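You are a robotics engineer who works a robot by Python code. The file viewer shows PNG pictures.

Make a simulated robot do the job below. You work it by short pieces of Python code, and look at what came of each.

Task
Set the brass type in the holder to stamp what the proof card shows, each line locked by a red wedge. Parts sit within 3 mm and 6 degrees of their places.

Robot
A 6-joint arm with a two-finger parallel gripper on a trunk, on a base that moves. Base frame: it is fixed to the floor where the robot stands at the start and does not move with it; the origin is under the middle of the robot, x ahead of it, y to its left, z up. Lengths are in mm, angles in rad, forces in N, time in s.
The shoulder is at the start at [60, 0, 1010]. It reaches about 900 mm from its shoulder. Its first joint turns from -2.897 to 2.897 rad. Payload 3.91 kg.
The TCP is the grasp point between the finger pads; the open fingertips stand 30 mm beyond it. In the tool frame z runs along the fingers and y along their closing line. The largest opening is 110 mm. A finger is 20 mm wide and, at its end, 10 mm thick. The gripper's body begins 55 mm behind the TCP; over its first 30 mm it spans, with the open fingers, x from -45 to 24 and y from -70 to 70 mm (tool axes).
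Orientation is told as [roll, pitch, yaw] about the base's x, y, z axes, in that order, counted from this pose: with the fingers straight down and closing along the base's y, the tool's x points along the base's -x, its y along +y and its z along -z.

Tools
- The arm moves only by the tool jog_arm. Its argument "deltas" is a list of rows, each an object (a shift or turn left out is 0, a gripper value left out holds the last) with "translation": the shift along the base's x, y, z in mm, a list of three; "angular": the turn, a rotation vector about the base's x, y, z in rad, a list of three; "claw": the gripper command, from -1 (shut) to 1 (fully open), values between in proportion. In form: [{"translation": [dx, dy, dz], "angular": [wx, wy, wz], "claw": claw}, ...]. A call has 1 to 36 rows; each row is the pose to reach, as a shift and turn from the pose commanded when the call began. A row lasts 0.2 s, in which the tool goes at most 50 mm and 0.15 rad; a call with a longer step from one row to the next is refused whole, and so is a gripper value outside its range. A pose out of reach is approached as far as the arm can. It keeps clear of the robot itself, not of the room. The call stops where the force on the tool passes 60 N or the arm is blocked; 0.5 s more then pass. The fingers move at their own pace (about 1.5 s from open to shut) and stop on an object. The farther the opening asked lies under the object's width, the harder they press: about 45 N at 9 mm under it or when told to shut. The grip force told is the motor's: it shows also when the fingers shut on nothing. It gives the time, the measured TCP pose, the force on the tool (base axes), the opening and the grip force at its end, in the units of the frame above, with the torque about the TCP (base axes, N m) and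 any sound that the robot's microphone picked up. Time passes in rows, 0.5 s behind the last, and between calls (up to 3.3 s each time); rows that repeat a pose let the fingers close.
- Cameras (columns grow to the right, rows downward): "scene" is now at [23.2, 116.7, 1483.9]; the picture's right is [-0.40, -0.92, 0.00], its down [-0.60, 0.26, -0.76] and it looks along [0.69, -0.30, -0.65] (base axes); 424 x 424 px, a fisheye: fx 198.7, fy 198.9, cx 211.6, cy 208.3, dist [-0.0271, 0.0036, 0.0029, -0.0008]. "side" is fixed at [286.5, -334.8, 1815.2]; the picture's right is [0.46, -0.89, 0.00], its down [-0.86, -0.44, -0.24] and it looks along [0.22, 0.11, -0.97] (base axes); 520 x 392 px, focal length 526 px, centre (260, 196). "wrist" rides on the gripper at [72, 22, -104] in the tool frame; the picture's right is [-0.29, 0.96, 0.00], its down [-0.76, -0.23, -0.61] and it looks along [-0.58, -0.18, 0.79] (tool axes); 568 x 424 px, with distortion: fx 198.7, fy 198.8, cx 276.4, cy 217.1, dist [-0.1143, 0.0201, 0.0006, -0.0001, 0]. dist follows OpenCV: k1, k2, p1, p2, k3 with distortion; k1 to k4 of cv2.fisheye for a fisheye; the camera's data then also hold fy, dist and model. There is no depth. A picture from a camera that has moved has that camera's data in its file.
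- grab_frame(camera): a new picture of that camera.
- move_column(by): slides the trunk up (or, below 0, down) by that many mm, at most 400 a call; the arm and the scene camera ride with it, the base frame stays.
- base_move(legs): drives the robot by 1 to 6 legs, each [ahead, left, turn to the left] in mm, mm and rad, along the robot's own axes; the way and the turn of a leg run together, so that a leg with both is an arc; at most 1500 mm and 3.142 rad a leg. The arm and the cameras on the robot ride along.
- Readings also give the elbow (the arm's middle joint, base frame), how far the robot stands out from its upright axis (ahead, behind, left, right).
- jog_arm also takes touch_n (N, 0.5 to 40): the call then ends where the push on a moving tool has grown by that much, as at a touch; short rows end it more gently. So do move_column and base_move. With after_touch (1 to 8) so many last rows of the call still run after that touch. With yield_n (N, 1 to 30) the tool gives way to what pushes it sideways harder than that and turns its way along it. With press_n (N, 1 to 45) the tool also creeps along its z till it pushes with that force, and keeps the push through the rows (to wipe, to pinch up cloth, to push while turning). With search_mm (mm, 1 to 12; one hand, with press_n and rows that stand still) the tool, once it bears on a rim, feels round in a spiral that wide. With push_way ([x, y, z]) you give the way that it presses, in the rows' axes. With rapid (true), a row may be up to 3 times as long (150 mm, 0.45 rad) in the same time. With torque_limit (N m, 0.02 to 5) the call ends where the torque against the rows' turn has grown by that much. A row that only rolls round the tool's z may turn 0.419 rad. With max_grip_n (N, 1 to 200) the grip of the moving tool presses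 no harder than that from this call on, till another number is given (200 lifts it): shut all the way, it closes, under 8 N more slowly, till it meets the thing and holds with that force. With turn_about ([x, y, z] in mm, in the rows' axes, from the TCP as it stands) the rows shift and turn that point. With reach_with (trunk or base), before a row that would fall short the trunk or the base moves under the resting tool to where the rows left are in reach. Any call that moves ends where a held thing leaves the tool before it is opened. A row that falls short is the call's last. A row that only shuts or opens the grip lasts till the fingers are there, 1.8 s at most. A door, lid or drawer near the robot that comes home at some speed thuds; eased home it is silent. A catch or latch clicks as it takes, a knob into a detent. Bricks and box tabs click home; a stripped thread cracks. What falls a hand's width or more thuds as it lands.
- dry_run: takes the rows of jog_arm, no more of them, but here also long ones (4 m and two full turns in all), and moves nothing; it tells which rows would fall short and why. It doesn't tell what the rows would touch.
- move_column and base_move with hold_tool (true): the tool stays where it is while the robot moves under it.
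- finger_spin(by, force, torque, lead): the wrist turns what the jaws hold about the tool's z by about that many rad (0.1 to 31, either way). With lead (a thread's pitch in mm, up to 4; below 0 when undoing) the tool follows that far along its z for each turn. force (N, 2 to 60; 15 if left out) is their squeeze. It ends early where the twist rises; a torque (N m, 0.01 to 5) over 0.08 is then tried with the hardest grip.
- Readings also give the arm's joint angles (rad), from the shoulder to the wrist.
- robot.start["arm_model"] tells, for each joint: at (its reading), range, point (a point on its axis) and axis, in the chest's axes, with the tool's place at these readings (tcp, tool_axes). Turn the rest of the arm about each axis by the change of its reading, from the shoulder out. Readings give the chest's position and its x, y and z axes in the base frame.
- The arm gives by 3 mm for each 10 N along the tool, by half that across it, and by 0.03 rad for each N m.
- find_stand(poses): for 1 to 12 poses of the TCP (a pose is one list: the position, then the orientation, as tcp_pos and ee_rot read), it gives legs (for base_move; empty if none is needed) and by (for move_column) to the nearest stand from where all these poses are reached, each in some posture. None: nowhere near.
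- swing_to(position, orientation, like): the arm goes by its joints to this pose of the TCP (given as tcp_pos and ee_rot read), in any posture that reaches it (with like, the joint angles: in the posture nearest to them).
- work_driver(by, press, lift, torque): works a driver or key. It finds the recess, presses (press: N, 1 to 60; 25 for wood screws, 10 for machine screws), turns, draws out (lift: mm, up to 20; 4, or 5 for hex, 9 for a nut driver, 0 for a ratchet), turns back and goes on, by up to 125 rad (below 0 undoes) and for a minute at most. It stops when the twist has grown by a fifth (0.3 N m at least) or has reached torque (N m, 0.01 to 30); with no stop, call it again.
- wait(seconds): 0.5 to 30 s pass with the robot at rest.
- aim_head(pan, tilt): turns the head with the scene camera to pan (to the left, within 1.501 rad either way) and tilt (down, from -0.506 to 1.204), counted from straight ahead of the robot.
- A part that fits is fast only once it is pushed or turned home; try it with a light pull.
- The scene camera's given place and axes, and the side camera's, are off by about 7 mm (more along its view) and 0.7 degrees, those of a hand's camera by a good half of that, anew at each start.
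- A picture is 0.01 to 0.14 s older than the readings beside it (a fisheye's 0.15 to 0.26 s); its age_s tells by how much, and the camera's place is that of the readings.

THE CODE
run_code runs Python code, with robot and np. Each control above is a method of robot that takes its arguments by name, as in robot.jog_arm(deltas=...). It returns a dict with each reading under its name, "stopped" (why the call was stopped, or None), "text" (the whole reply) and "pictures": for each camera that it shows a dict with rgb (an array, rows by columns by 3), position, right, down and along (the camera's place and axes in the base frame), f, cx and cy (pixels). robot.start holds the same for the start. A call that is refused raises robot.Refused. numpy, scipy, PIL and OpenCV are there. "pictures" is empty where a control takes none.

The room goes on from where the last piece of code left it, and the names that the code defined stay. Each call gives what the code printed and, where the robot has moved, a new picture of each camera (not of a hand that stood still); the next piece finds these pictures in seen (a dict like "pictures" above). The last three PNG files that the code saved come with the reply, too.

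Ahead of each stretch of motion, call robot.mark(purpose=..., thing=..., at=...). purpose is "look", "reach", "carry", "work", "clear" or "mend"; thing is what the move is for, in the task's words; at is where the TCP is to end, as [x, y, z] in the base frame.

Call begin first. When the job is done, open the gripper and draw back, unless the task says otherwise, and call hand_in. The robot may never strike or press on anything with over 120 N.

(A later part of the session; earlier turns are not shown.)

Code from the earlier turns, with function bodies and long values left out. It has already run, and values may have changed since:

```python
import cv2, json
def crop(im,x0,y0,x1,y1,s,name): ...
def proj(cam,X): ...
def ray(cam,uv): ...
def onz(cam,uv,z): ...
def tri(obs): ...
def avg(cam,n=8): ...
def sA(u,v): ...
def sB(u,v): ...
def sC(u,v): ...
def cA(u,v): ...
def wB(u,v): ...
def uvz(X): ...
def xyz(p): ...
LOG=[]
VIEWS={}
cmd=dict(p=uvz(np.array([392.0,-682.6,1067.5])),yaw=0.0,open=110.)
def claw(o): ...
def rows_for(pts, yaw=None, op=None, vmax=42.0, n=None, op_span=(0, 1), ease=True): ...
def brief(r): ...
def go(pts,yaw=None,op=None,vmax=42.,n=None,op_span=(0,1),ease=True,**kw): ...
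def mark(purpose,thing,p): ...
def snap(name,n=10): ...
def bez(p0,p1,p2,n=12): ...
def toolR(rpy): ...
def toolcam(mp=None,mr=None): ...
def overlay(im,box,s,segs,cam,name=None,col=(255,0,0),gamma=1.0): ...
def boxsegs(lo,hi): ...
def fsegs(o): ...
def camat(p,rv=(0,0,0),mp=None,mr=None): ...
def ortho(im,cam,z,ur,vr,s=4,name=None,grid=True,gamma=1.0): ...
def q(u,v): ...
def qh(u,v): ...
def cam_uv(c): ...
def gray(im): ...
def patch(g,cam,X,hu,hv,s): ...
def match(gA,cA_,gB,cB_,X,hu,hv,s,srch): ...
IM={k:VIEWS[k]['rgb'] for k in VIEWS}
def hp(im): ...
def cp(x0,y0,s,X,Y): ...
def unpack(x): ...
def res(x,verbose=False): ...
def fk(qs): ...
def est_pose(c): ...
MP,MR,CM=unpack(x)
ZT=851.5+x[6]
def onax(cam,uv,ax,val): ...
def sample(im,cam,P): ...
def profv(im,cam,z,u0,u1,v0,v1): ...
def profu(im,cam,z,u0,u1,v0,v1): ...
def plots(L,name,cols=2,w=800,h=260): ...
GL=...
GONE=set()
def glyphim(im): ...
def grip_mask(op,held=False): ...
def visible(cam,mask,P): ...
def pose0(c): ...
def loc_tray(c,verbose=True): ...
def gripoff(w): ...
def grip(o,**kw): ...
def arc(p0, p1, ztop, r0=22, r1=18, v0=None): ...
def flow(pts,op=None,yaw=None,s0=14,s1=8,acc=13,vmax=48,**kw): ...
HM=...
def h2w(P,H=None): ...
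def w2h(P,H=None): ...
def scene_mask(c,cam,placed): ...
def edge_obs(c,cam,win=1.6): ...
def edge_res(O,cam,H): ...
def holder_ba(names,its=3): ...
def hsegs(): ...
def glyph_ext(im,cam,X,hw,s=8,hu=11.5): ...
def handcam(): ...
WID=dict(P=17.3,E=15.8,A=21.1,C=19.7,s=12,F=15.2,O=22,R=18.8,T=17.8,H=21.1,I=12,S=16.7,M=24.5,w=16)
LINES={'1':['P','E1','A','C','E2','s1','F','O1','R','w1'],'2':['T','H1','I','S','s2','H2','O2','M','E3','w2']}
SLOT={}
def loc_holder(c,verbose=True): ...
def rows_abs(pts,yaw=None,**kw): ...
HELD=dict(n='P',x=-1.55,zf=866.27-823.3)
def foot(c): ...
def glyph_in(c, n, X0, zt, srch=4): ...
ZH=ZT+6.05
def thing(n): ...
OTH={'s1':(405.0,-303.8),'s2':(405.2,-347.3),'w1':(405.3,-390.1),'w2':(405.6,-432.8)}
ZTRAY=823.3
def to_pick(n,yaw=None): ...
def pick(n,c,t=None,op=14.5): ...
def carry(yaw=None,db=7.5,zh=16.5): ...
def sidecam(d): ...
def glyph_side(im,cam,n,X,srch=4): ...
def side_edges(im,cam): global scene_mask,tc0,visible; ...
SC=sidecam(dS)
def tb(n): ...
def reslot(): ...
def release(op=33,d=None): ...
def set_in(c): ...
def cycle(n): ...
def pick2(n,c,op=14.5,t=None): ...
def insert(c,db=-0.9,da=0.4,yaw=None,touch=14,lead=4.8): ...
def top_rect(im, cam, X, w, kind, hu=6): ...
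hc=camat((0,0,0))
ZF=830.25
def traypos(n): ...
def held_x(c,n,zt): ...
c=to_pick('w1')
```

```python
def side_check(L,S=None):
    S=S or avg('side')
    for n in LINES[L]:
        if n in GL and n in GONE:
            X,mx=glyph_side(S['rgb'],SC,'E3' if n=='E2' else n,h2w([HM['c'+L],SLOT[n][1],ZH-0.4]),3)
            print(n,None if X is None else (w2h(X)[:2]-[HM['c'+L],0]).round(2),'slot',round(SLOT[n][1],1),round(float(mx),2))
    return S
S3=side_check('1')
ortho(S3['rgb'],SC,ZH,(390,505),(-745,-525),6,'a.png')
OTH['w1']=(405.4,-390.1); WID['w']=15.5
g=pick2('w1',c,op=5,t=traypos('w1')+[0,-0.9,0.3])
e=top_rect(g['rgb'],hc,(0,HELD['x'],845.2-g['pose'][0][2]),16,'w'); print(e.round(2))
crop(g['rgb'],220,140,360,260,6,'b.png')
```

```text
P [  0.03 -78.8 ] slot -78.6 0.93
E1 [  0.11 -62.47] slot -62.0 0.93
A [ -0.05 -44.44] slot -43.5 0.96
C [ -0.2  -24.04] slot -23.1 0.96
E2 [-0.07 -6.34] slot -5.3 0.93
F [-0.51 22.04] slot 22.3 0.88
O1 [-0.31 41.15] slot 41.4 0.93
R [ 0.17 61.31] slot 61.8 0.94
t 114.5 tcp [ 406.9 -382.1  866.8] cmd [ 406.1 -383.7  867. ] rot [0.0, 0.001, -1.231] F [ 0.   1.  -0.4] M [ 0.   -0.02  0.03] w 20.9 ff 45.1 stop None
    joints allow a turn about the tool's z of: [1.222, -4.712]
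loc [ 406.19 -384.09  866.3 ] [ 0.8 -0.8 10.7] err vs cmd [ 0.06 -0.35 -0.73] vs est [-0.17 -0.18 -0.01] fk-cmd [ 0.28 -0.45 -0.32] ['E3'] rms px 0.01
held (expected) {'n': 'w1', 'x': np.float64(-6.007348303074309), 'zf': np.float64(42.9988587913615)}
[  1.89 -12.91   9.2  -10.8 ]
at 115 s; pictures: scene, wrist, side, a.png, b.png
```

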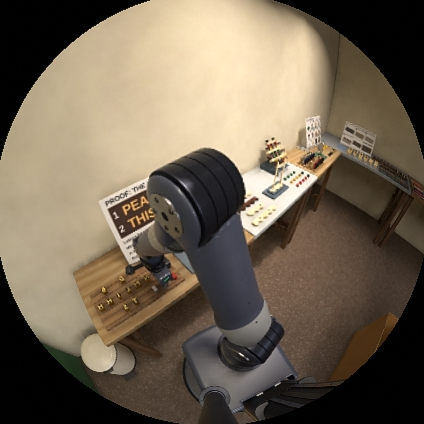

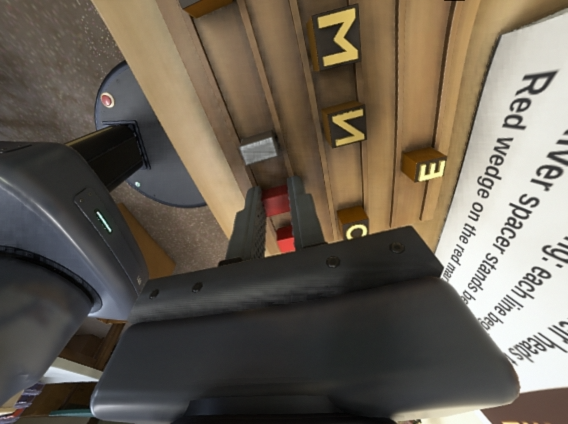

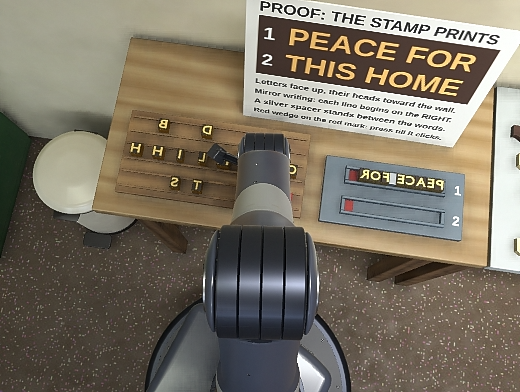

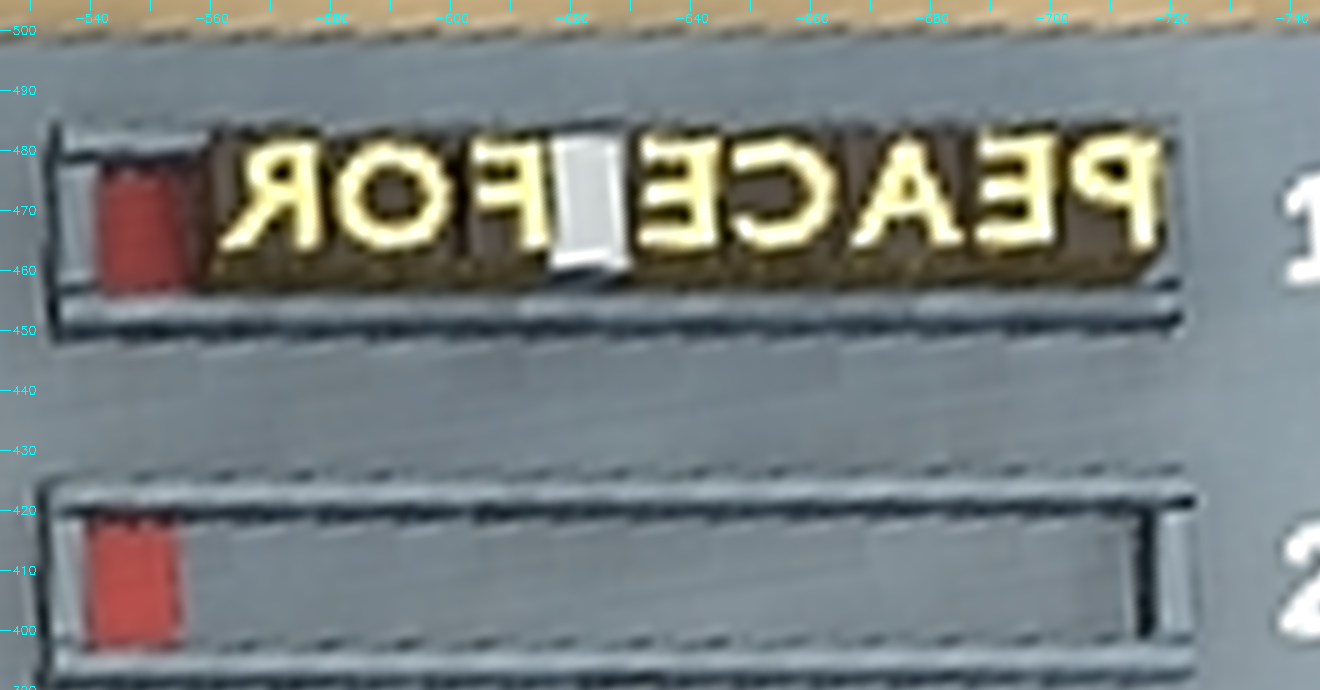

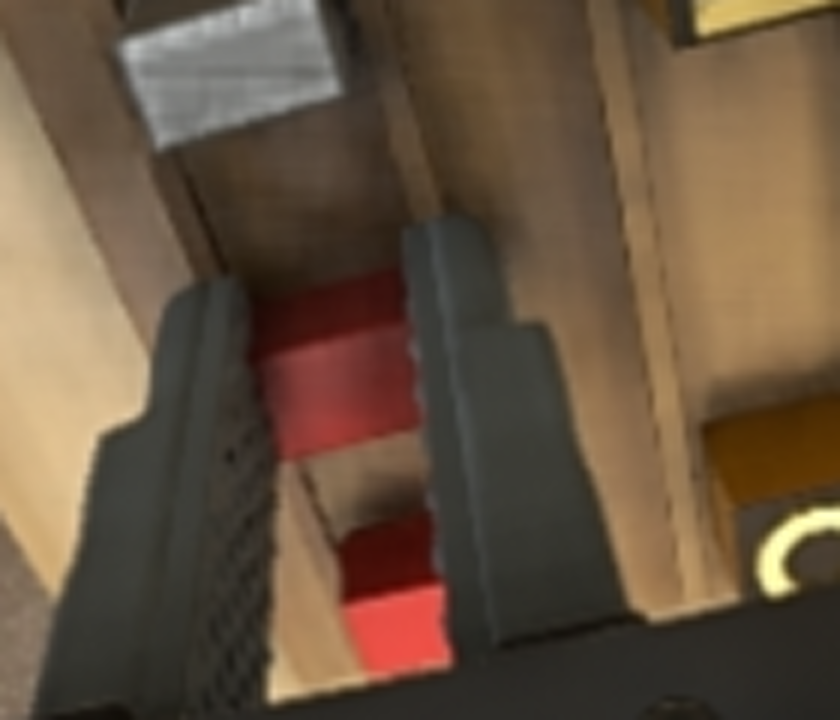

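```python
HELD['x']=-5.6; SLOT['w1']=('1',79.8)
c=carry(db=3.0,zh=16.0)
print(top_rect(c['rgb'],hc,(0,HELD['x'],845.2-g['pose'][0][2]),16,'w').round(2))
overlay(c['rgb'],(150,90,350,260),6,hsegs(),c['cam'],'a.png',gamma=0.6)
```

```text
t 116.9 tcp [ 471.3 -543.1  887.9] cmd [ 472.3 -543.4  887.7] rot [0.0, 0.001, -1.231] F [-0.2  0.5 -0.1] M [-0.04  0.   -0.03] w 20.9 ff 44.8 stop None
    joints allow a turn about the tool's z of: [1.571, -4.189]
holder [ 29.43  87.19 887.76] [ 1.3  0.  10.4] err vs cmd [-0.34 -1.22  0.02] vs est [ 0.9  -0.61 -0.03] n 20 6 rms 0.54 sd [0.17 0.21 0.27]
foot [ 29.45  81.64 844.76] slot ('1', 79.8)
[  1.8 -15.7   9.3 -10.4]
at 117 s; pictures: scene, wrist, side, a.png
```

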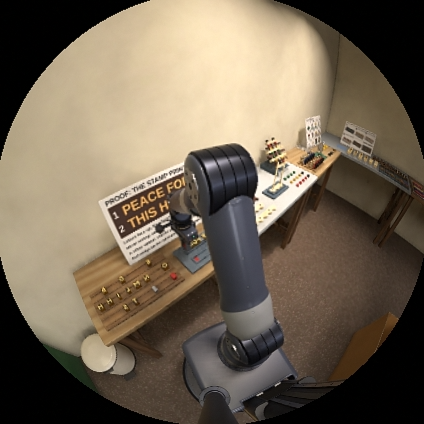

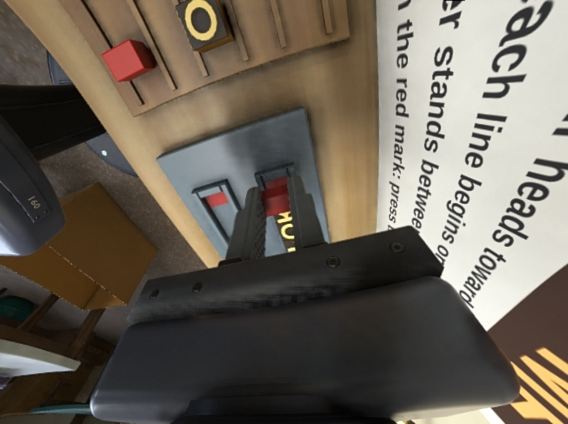

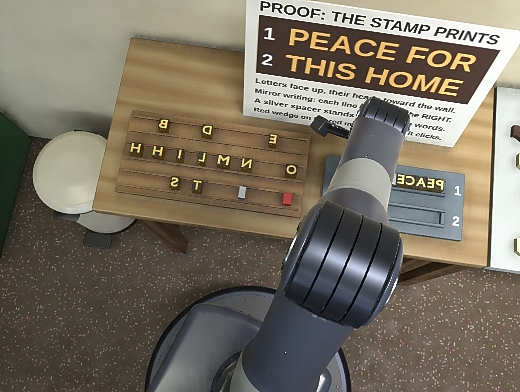

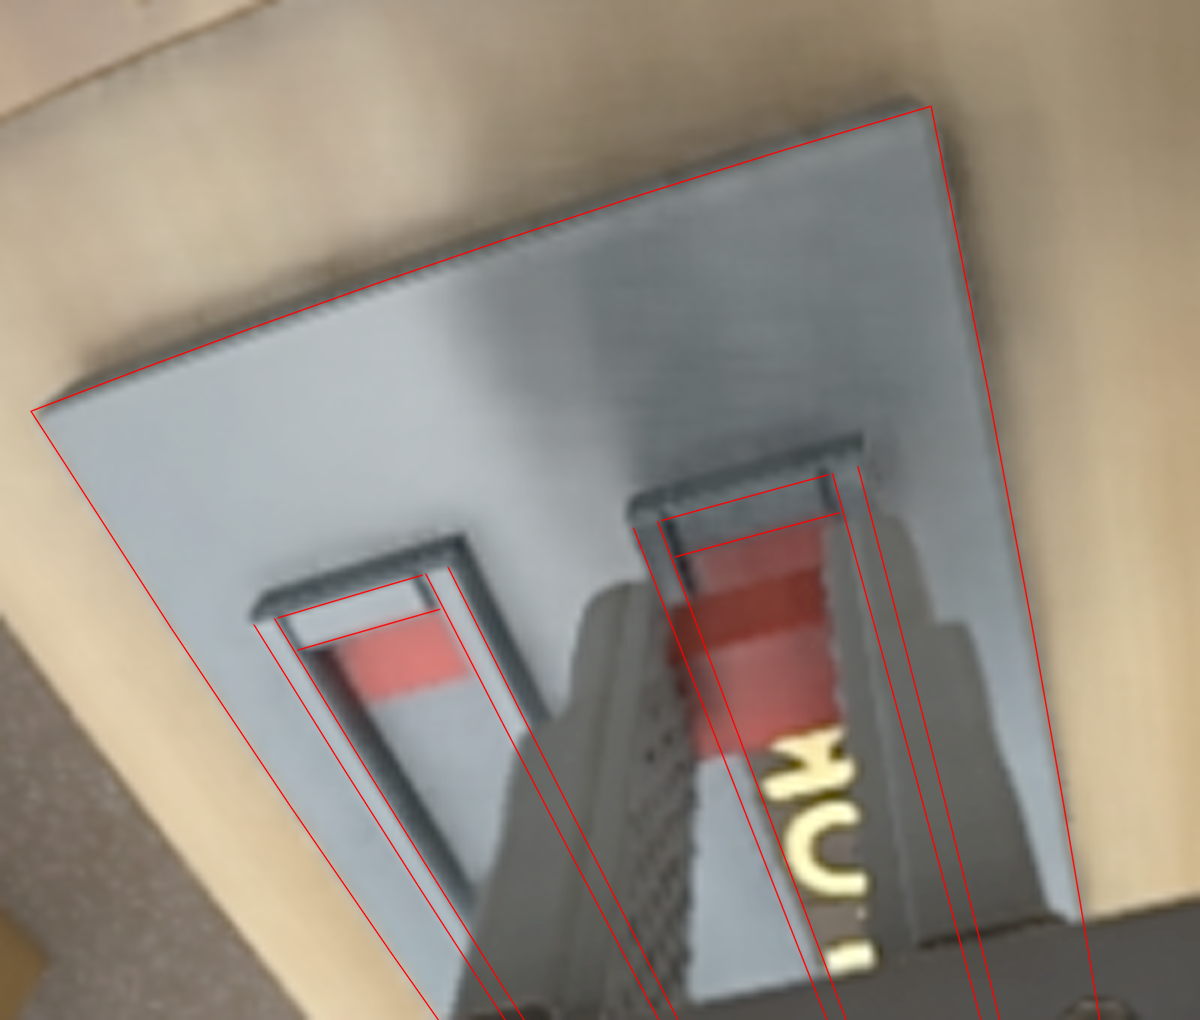

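```python
def wedge_in(c):
    L,b=SLOT[HELD['n']]; f=foot(c); a=HM['c'+L]+0.25; e=c['pose'][0]-cmd['p']
    zp=ZF-0.7*(1.8-e[2]); b-=0.6*(0.2-e[1])
    W=[(a,b+0.3,zp+11.5),(a,b,zp+8),(a,b,zp+5),(a,b,zp+2.5),(a,b,zp)]
    r=rows_abs([cmd['p']+h2w(w)-h2w(f) for w in W],touch_n=10)
    c=snap(HELD['n']+'_i'); loc_holder(c); f=foot(c); print('foot',f.round(2)); return c
c=wedge_in(c)
print(top_rect(c['rgb'],hc,(0,HELD['x'],845.2-g['pose'][0][2]),16,'w').round(2))
overlay(c['rgb'],(190,120,350,260),7,[],c['cam'],'a.png',gamma=0.6)
```

```text
t 118.3 tcp [ 472.1 -546.4  872.5] cmd [ 472.9 -546.1  872. ] rot [0.0, 0.001, -1.231] F [-0.  -0.4  0.1] M [ 0.   -0.02 -0.01] w 20.9 ff 45.0 stop None
    joints allow a turn about the tool's z of: [1.571, -4.189]
holder [ 29.62  85.11 872.78] [ 1.1 -0.9 10.3] err vs cmd [-0.73 -0.6   0.78] vs est [0.92 0.08 0.34] n 18 6 rms 0.58 sd [0.17 0.19 0.26]
foot [ 29.68  79.56 829.77]
[  1.9 -14.2   9.2 -10.5]
at 118 s; pictures: scene, wrist, side, a.png
```

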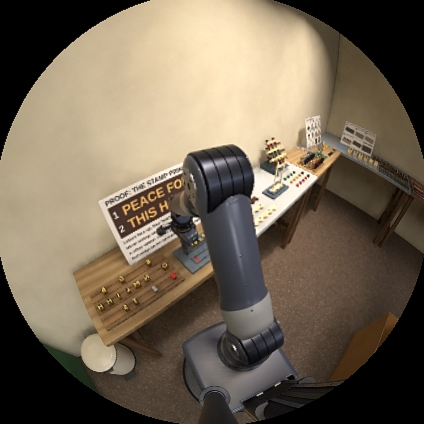

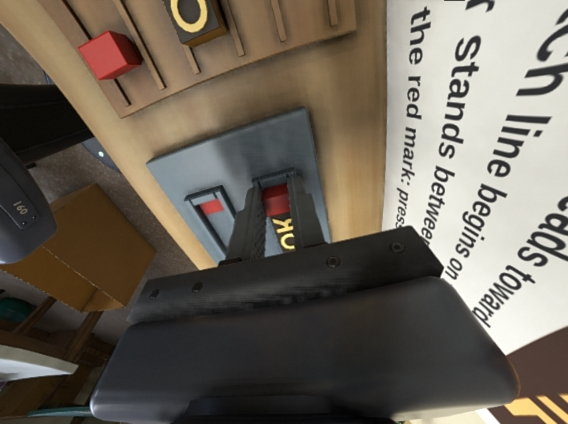

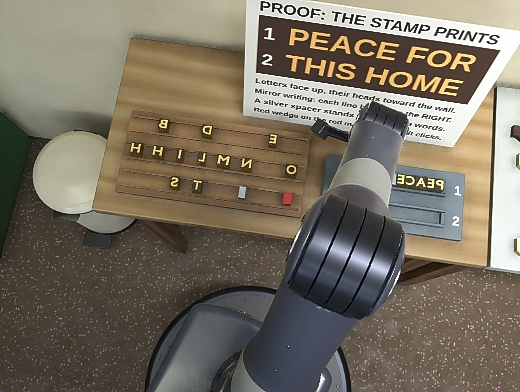

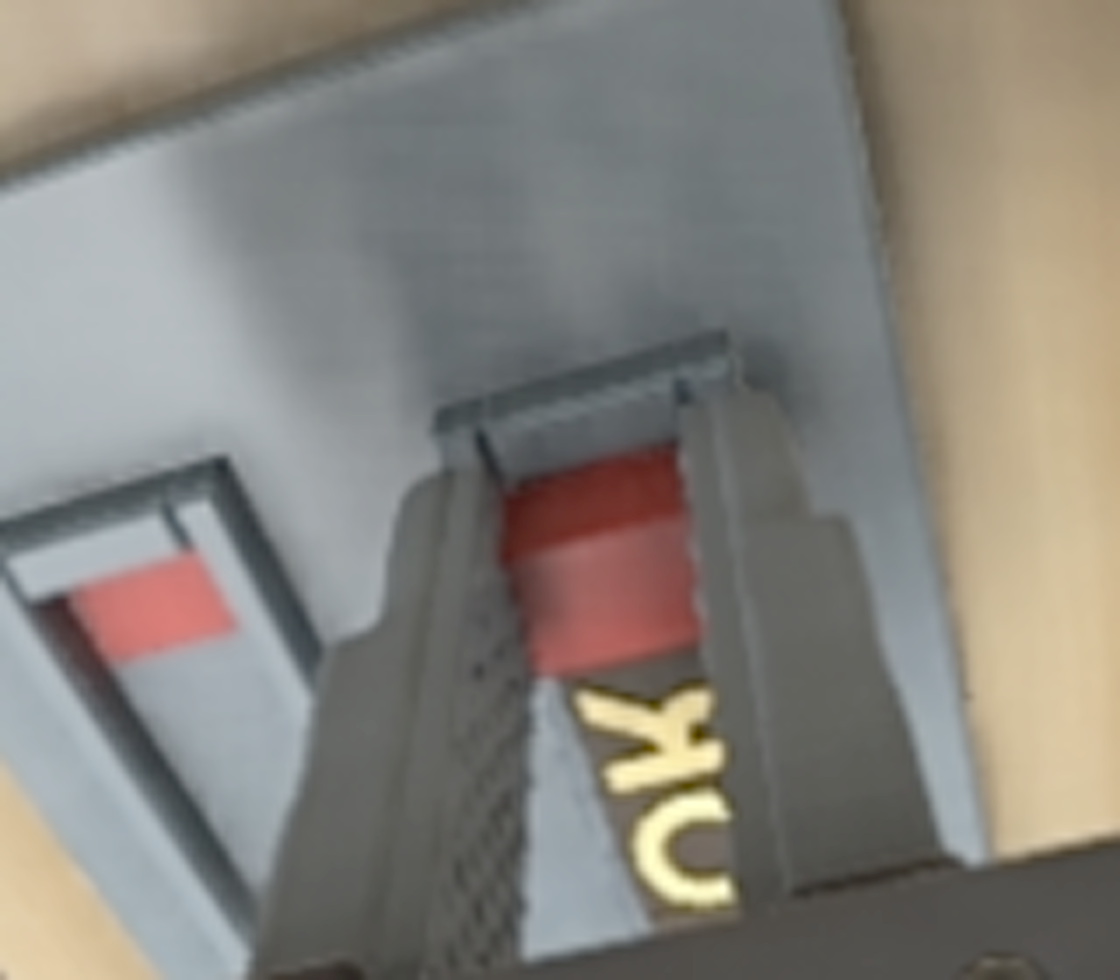

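```python
mark('work','red wedge',c['pose'][0]-[0,0,1])
def press(n,rows=3):
    r=robot.jog_arm(deltas=[{'translation':[0,0,0]}]*rows,press_n=n)
    LOG.append((dict(cmd),{k:v for k,v in r.items() if k!='pictures'})); brief(r); return r
r=press(20)
print(r['text'])
c=snap('w1_p'); loc_holder(c); print('foot',foot(c).round(2))
print(top_rect(c['rgb'],hc,(0,HELD['x'],845.2-g['pose'][0][2]),16,'w').round(2))
overlay(c['rgb'],(190,120,350,260),7,[],c['cam'],'a.png',gamma=0.6)
```

```text
t 119.0 tcp [ 472.1 -546.4  872.5] cmd [ 472.9 -546.1  872. ] rot [0.0, 0.001, -1.231] F [-1.4  2.3 19.2] M [ 0.06  0.13 -0.02] w 20.9 ff 45.4 stop None
    mean force: [-1.19, 1.17, 14.23]
    joints allow a turn about the tool's z of: [1.745, -4.189]
clock: 119.0
tcp_pos: [623.0, -365.1, 872.5]
ee_rot: [0.0, 0.001, -1.231]
wrist_force: [-2.1, 1.7, 19.2]
mean force: [-1.19, 1.17, 14.23]
moment: [0.02, 0.14, -0.02]
grip_width: 20.9
finger_force: 45.4
joint angles: [-0.054, 0.663, 0.0, 1.6, 0.002, 0.878, 1.285]
elbow: [383.5, -379.8, 1317.2]
joints allow a turn about the tool's z of: [1.745, -4.189]
trunk travel left (down, up): [-450.0, 140.0]
robot x, y, heading: [124.1, -387.3, -0.004]
stands out: [560.0, 296.0, 296.0, 296.0]
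chest position: [123.8, -388.6, 1010.0]
chest axes: [[1.0, 0.0001, 0.0003], [-0.0001, 1.0, -0.0006], [-0.0003, 0.0006, 1.0]]
head pan, tilt: [-0.408, 0.714]
holder [ 29.56  85.05 872.85] [ 2.3 -2.1 10. ] err vs cmd [-0.78 -0.66  0.86] vs est [0.27 0.05 0.58] n 18 6 rms 0.55 sd [0.17 0.19 0.25]
foot [ 29.68  79.55 829.84]
[  1.8 -14.2   9.2 -10.6]
at 119 s; pictures: scene, wrist, side, a.png
```

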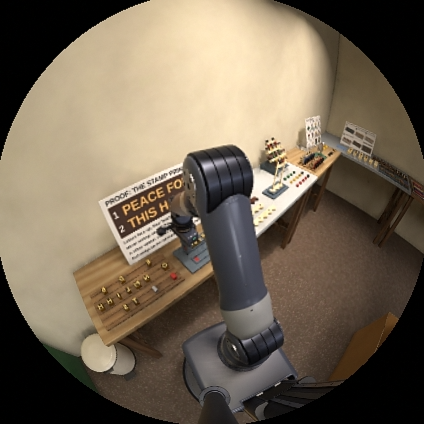

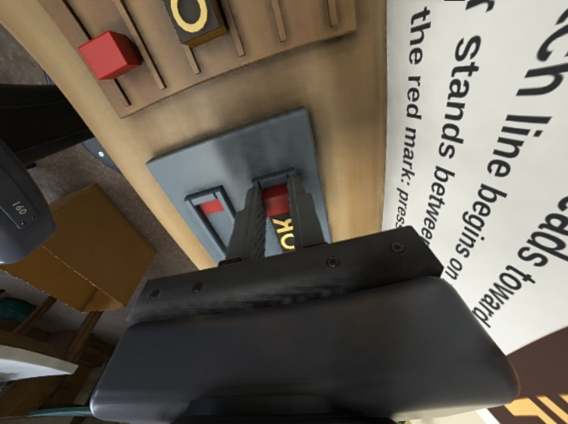

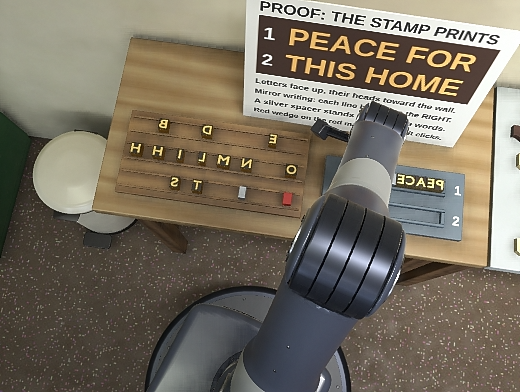

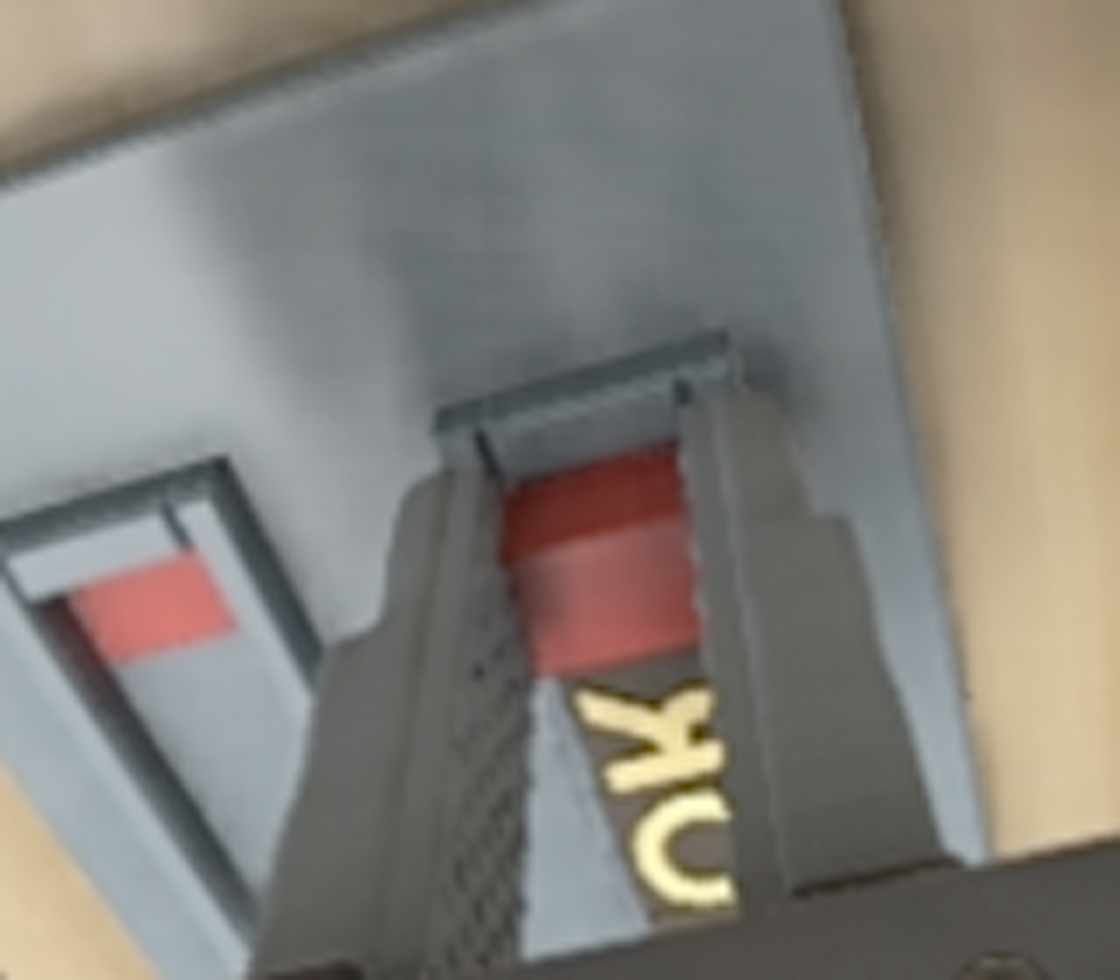

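```python
r=press(35,rows=5)
c=snap('w1_p2'); loc_holder(c); print('foot',foot(c).round(2))
print(top_rect(c['rgb'],hc,(0,HELD['x'],845.2-g['pose'][0][2]),16,'w').round(2))
overlay(c['rgb'],(190,120,350,260),7,[],c['cam'],'a.png',gamma=0.6)
```

```text
t 120.3 tcp [ 472.1 -546.4  872.5] cmd [ 472.9 -546.1  872. ] rot [0.0, 0.001, -1.231] F [-2.7  2.6 32.8] M [0.06 0.22 0.  ] w 20.9 ff 44.3 stop None
    mean force: [-3.62, 1.62, 32.51]
    joints allow a turn about the tool's z of: [1.745, -4.189]
holder [ 29.64  85.06 872.81] [ 2.5 -1.2 10. ] err vs cmd [-0.7  -0.65  0.82] vs est [0.08 0.13 0.6 ] n 18 6 rms 0.55 sd [0.16 0.19 0.25]
foot [ 29.72  79.57 829.8 ]
[  1.9 -14.2   9.1 -10.5]
at 120 s; pictures: scene, wrist, side, a.png
```

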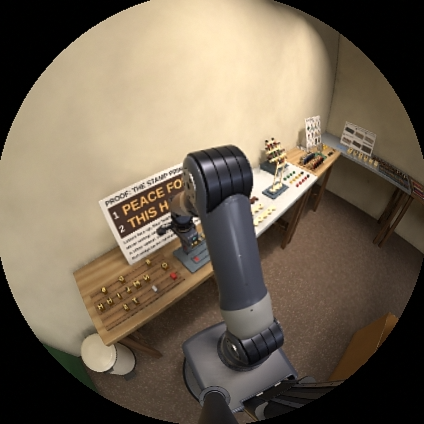

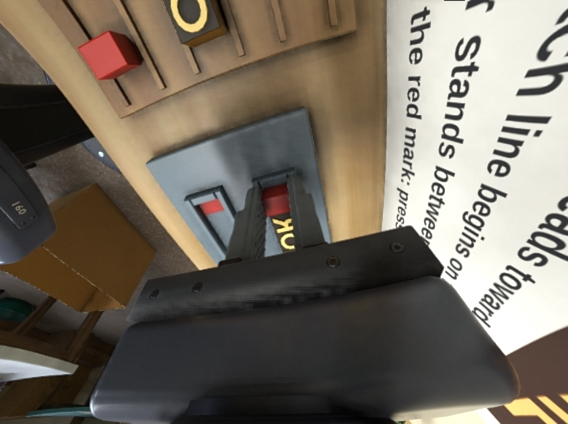

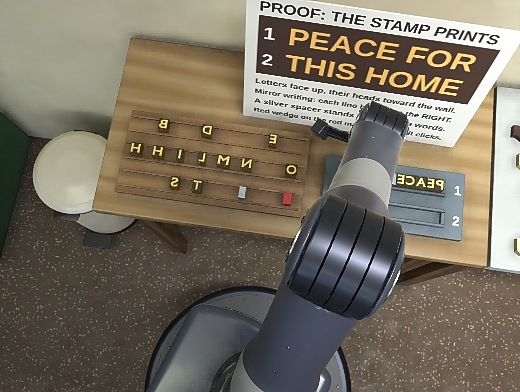

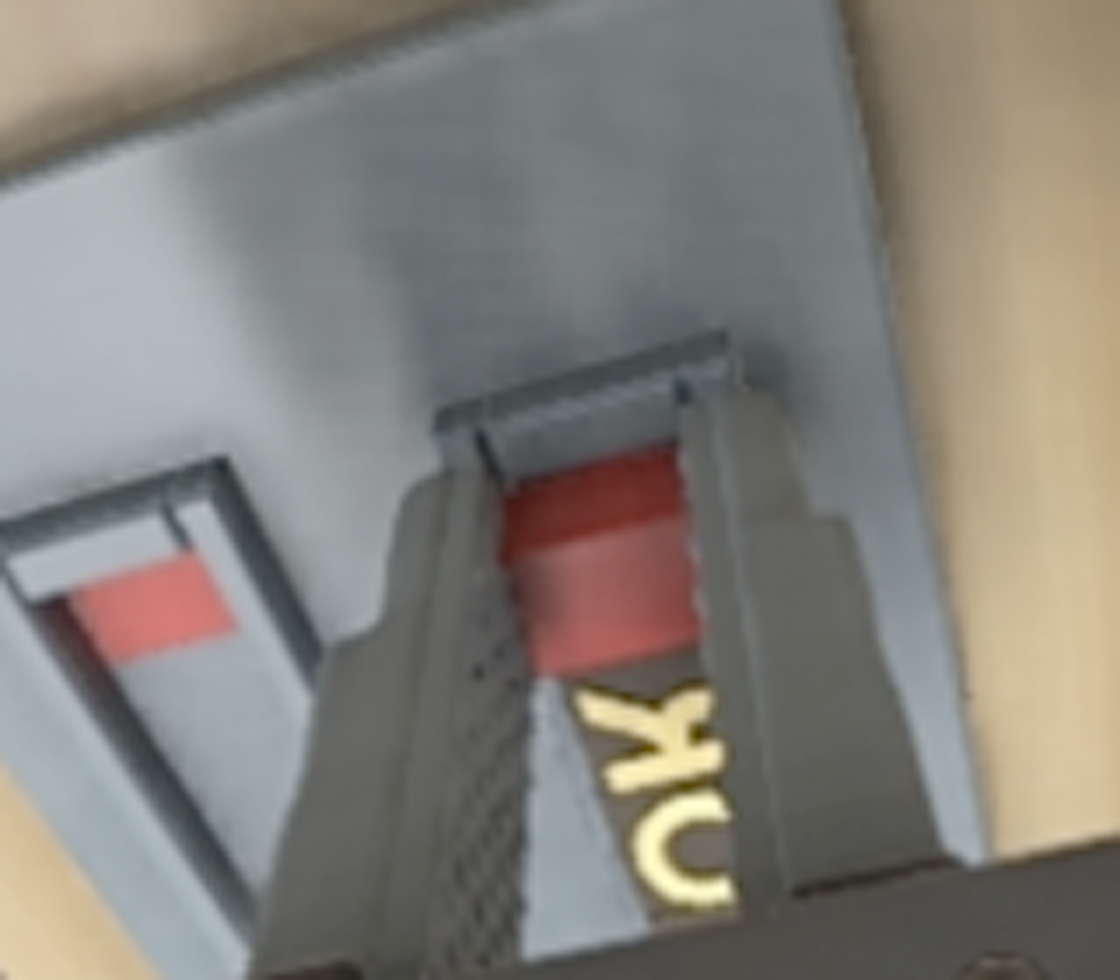

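```python
mark('mend','red wedge',c['pose'][0]+[0,0,4])
def rel(steps,**kw):
    rows=[]
    for s_ in steps:
        row={'translation':[float(a) for a in xyz(s_[:3])]}
        if len(s_)>3: row['claw']=claw(s_[3]); cmd['open']=s_[3]
        rows.append(row)
    r=robot.jog_arm(deltas=rows,**kw); cmd['p']=cmd['p']+np.array(steps[-1][:3],float)
    LOG.append((dict(cmd),{k:v for k,v in r.items() if k!='pictures'})); brief(r); return r
r=rel([(0,0,5),(0,0,9.5)])
c=snap('w1_u'); loc_holder(c); print('foot',foot(c).round(2))
```

```text
t 120.9 tcp [ 472.1 -546.4  872.5] cmd [ 472.9 -546.1  881.5] rot [0.0, 0.001, -1.231] F [1.6 4.  9. ] M [ 0.03  0.06 -0.02] w 20.9 ff 44.8 stop None
    joints allow a turn about the tool's z of: [1.745, -4.189]
holder [ 29.63  84.94 872.82] [ 2.6 -1.3  8.2] err vs cmd [-0.71 -0.77 -8.67] vs est [0.79 0.24 0.16] n 18 6 rms 0.5 sd [0.16 0.18 0.24]
foot [ 29.7   79.46 829.81]
at 121 s; pictures: scene, wrist, side
```

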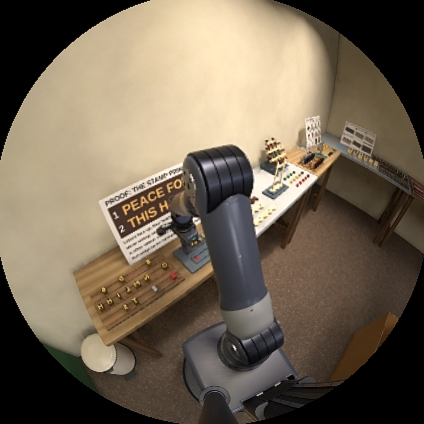

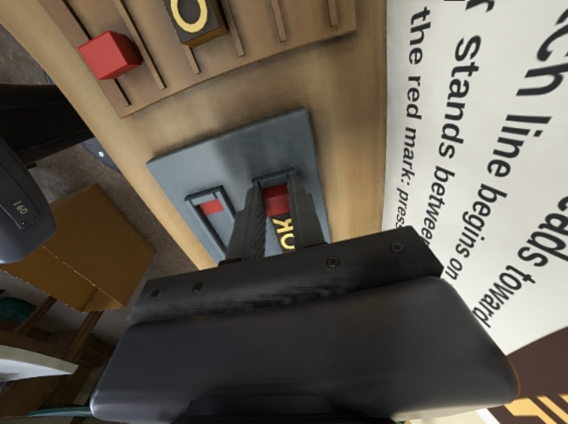

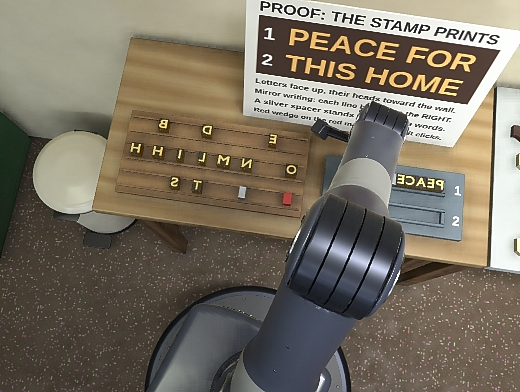

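```python
cmd['p'][2]=870.3
r=rel([(0,0,3),(0,0,3,28),(0,0,7.3,28),(0,0,7.3,28),(0,0,7.3,5)])
c=snap('w1_g2'); loc_holder(c)
print(top_rect(c['rgb'],hc,(0,HELD['x'],851.25-c['pose'][0][2]),16,'w').round(2))
overlay(c['rgb'],(190,120,350,260),7,[],c['cam'],'a.png',gamma=0.6)
```

```text
t 122.5 tcp [ 472.5 -547.4  876.5] cmd [ 472.9 -546.1  877.6] rot [-0.002, 0.001, -1.231] F [ 0.3 -0.4  0.1] M [-0.03 -0.01  0.01] w 20.9 ff 44.9 stop None
    mean force: [0.17, 0.13, 0.23]
    joints allow a turn about the tool's z of: [1.745, -4.189]
holder [ 29.57  83.53 876.68] [ 2.5 -1.3 11.2] err vs cmd [-0.76 -2.18 -0.92] vs est [ 0.24 -0.75  0.07] n 21 6 rms 0.49 sd [0.15 0.18 0.24]
[  3.7 -11.9   8.8 -10.5]
at 123 s; pictures: scene, wrist, side, a.png
```

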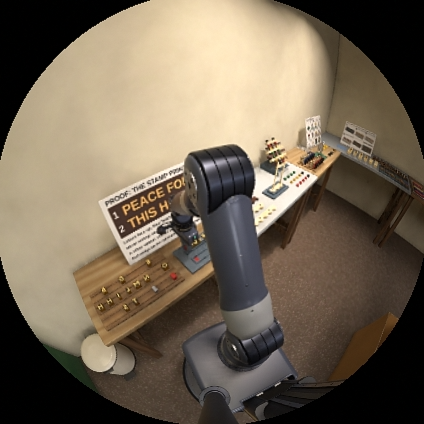

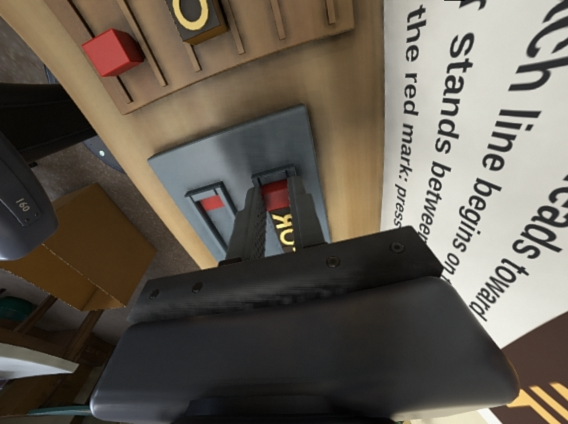

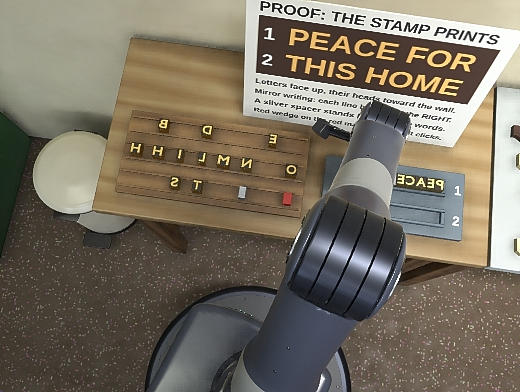

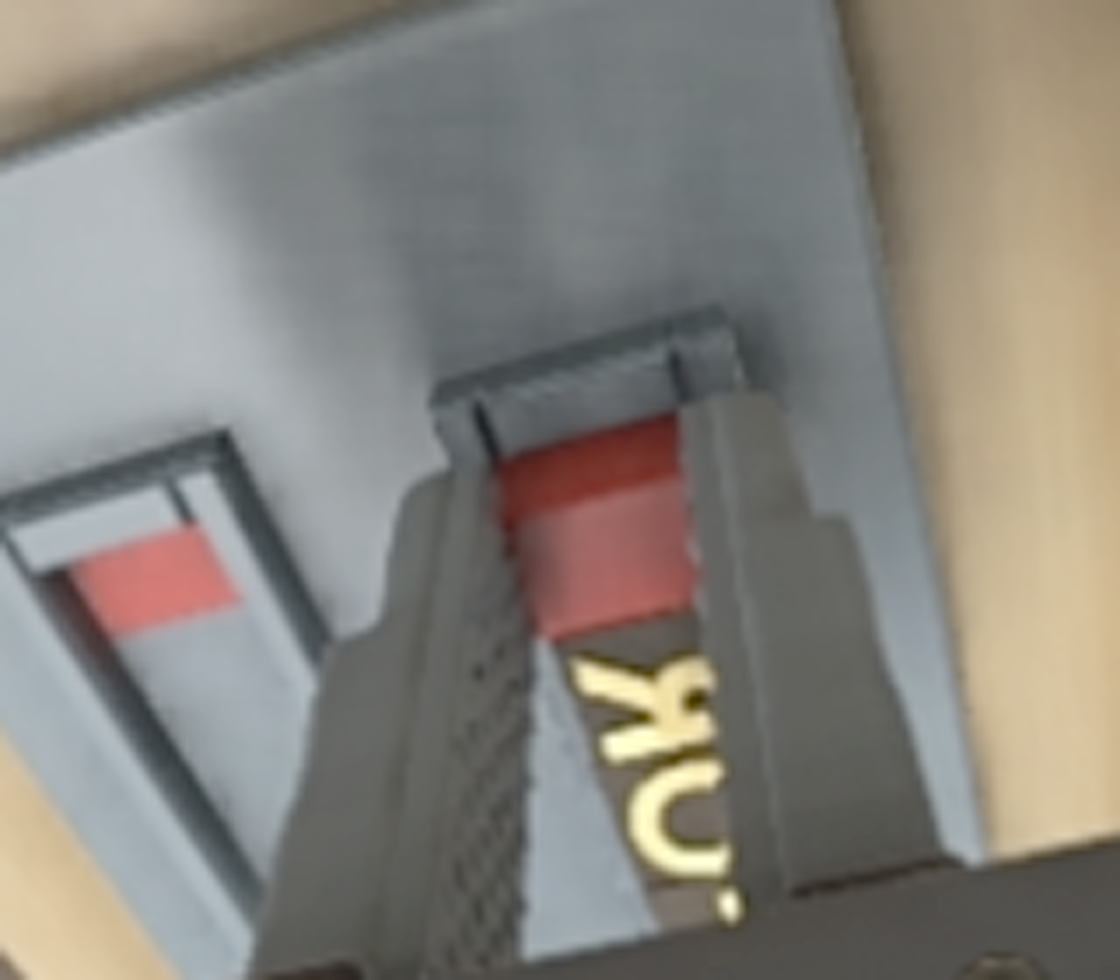

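```python
mark('work','red wedge',c['pose'][0]-[0,0,0.5])
r=press(25,rows=4)
c=snap('w1_p3'); loc_holder(c)
print(top_rect(c['rgb'],hc,(0,-4,851.25-c['pose'][0][2]),16,'w').round(2))
overlay(c['rgb'],(190,120,350,260),7,[],c['cam'],'a.png',gamma=0.6)
```

```text
t 123.5 tcp [ 473.1 -547.3  874.2] cmd [ 472.9 -546.1  877.6] rot [0.0, 0.001, -1.229] F [-0.3 -0.2 26.9] M [0.09 0.2  0.07] w 20.9 ff 44.9 stop None
    mean force: [-0.02, 0.33, 18.11]
    joints allow a turn about the tool's z of: [1.745, -4.189]
    heard: snap
holder [ 30.19  83.7  875.25] [ 1.4  0.3 10.4] err vs cmd [-0.14 -2.01 -2.35] vs est [-0.11 -0.07  0.62] n 20 6 rms 0.39 sd [0.15 0.17 0.24]
[  4.6 -11.1   8.9 -10.1]
at 124 s; pictures: scene, wrist, side, a.png
```

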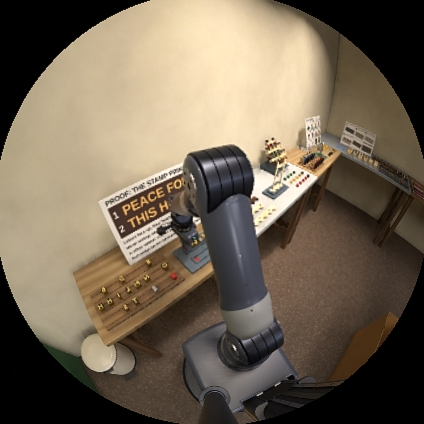

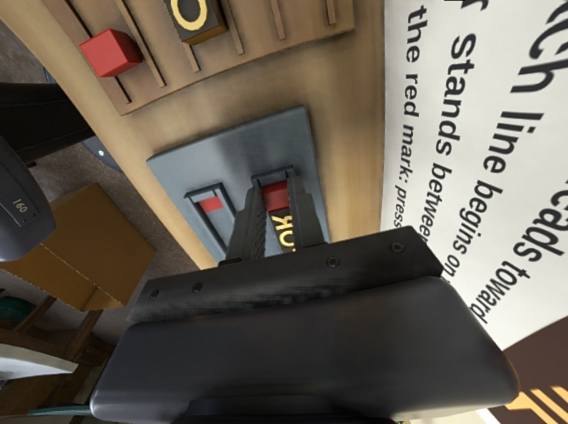

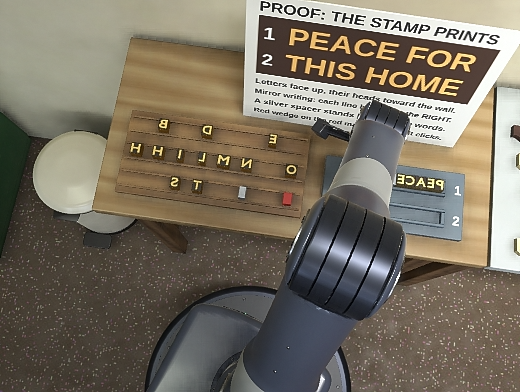

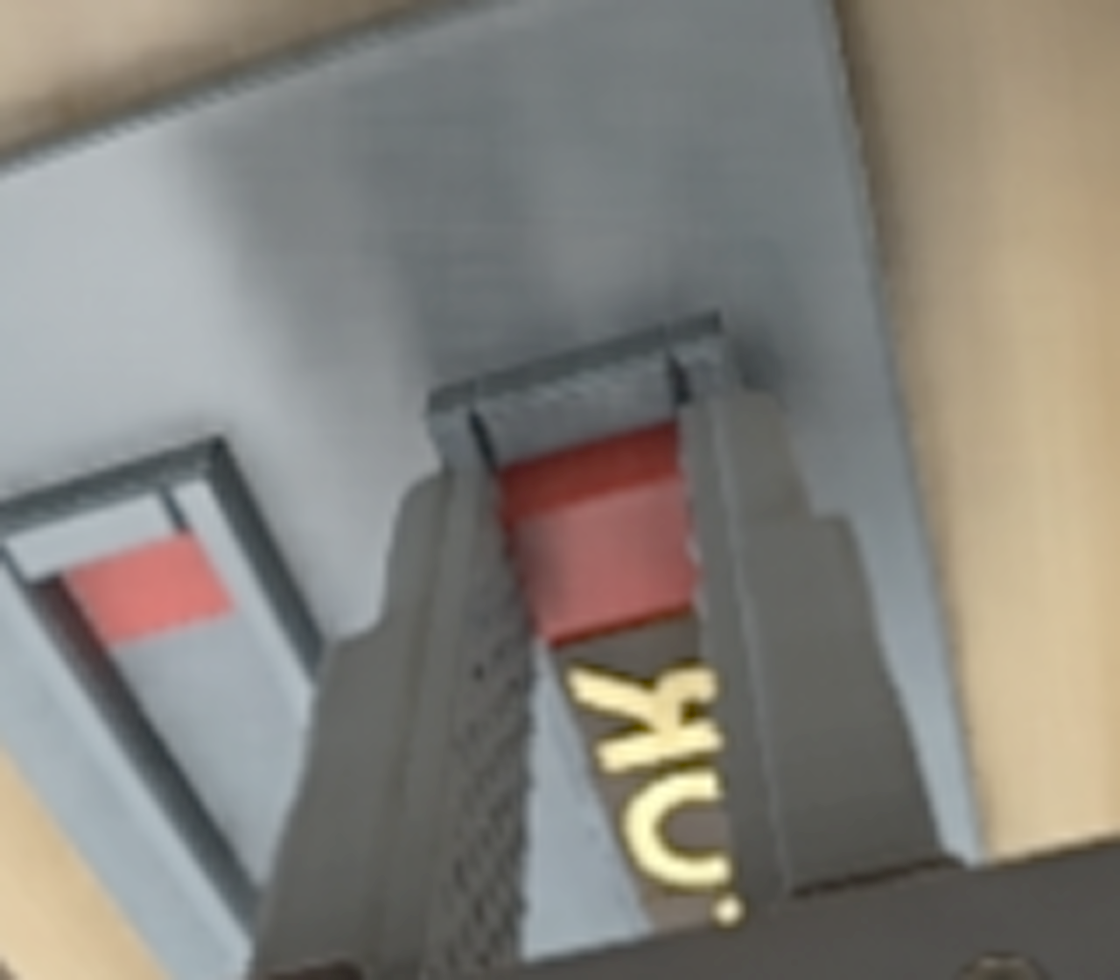

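```python
cmd['p'][2]=875.25-9.8
mark('work','red wedge',c['pose'][0])
r=rel([(0,0,5),(0,0,9.5),(0,0,12.3)])
c=snap('w1_pull'); loc_holder(c)
```

```text
t 124.5 tcp [ 473.1 -547.9  876.7] cmd [ 472.9 -546.1  877.8] rot [0.002, 0.001, -1.231] F [ 2.1 -1.2 -0.9] M [ 0.01 -0.08  0.02] w 20.9 ff 44.9 stop None
    joints allow a turn about the tool's z of: [1.571, -4.189]
    heard: pop
holder [ 29.47  84.14 876.9 ] [ 0.9 -1.8  9.6] err vs cmd [-0.86 -1.58 -0.85] vs est [0.54 0.19 0.06] n 20 6 rms 0.41 sd [0.15 0.18 0.24]
at 124 s; pictures: scene, wrist, side
```

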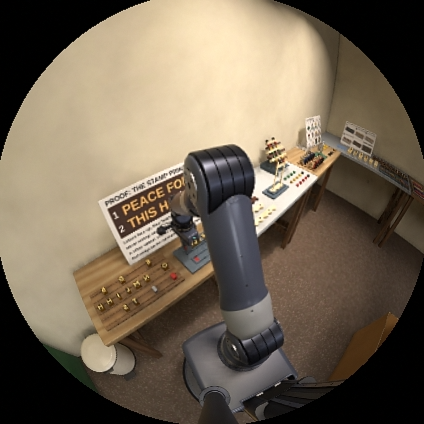

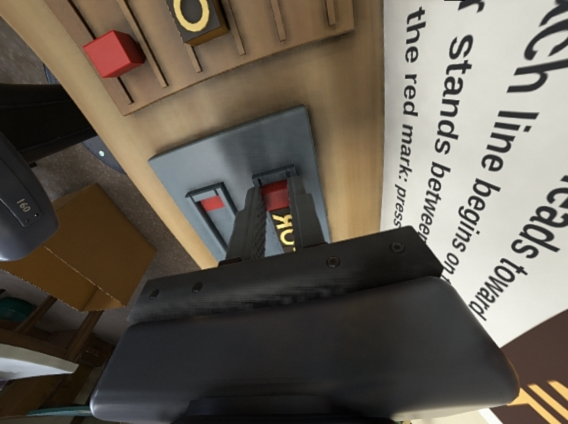

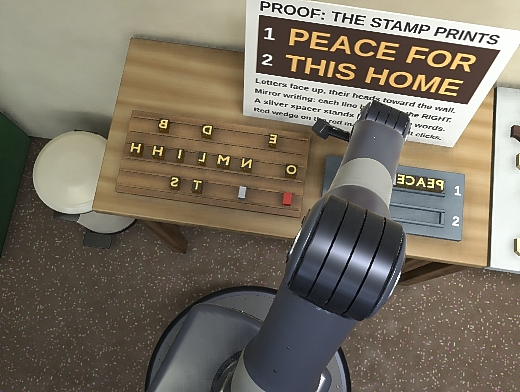

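```python
mark('mend','red wedge',c['pose'][0]-[0,0,1.6])
r=rel([(0,0,6),(0.3,0.2,12),(0.4,0.3,7),(0.4,0.3,2),(0.4,0.3,-1.8)],touch_n=10)
c=snap('w1_i2'); loc_holder(c)
print(top_rect(c['rgb'],hc,(0,-4,851.25-875.25),16,'w').round(2))
assert r['stopped'] is None or c['pose'][0][2]<878
mark('work','red wedge',c['pose'][0]-[0,0,1])
r=press(35,rows=6)
c=snap('w1_p4'); loc_holder(c)
print(top_rect(c['rgb'],hc,(0,-4,851.25-875.25),16,'w').round(2))
overlay(c['rgb'],(190,120,350,260),7,[],c['cam'],'a.png',gamma=0.6)
```

```text
t 125.9 tcp [ 471.2 -547.8  876.9] cmd [ 473.3 -545.8  876. ] rot [0.0, 0.001, -1.231] F [ 1.1 -0.3  2.9] M [-0.02 -0.03 -0.04] w 20.9 ff 44.7 stop None
    joints allow a turn about the tool's z of: [1.745, -4.189]
holder [ 29.66  84.09 876.16] [ 0.8 -1.8 11.2] err vs cmd [-1.08 -1.92  0.21] vs est [ 0.7   0.26 -0.13] n 20 6 rms 0.53 sd [0.16 0.19 0.25]
[  4.6 -11.    8.9 -10.1]
t 127.3 tcp [ 472.6 -548.6  876.3] cmd [ 473.3 -545.8  876. ] rot [0.003, 0.001, -1.234] F [-2.1  0.5 33.9] M [0.1  0.17 0.  ] w 20.9 ff 44.5 stop None
    mean force: [-0.83, 0.06, 27.75]
    joints allow a turn about the tool's z of: [1.745, -4.189]
    heard: snap
holder [ 30.07  83.83 875.25] [ 1.7 -4.1 11.2] err vs cmd [-0.66 -2.18 -0.7 ] vs est [-0.27  0.06  0.02] n 20 6 rms 0.4 sd [0.15 0.18 0.23]
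[  4.5 -11.1   8.9 -10.2]
at 127 s; pictures: scene, wrist, side, a.png
```

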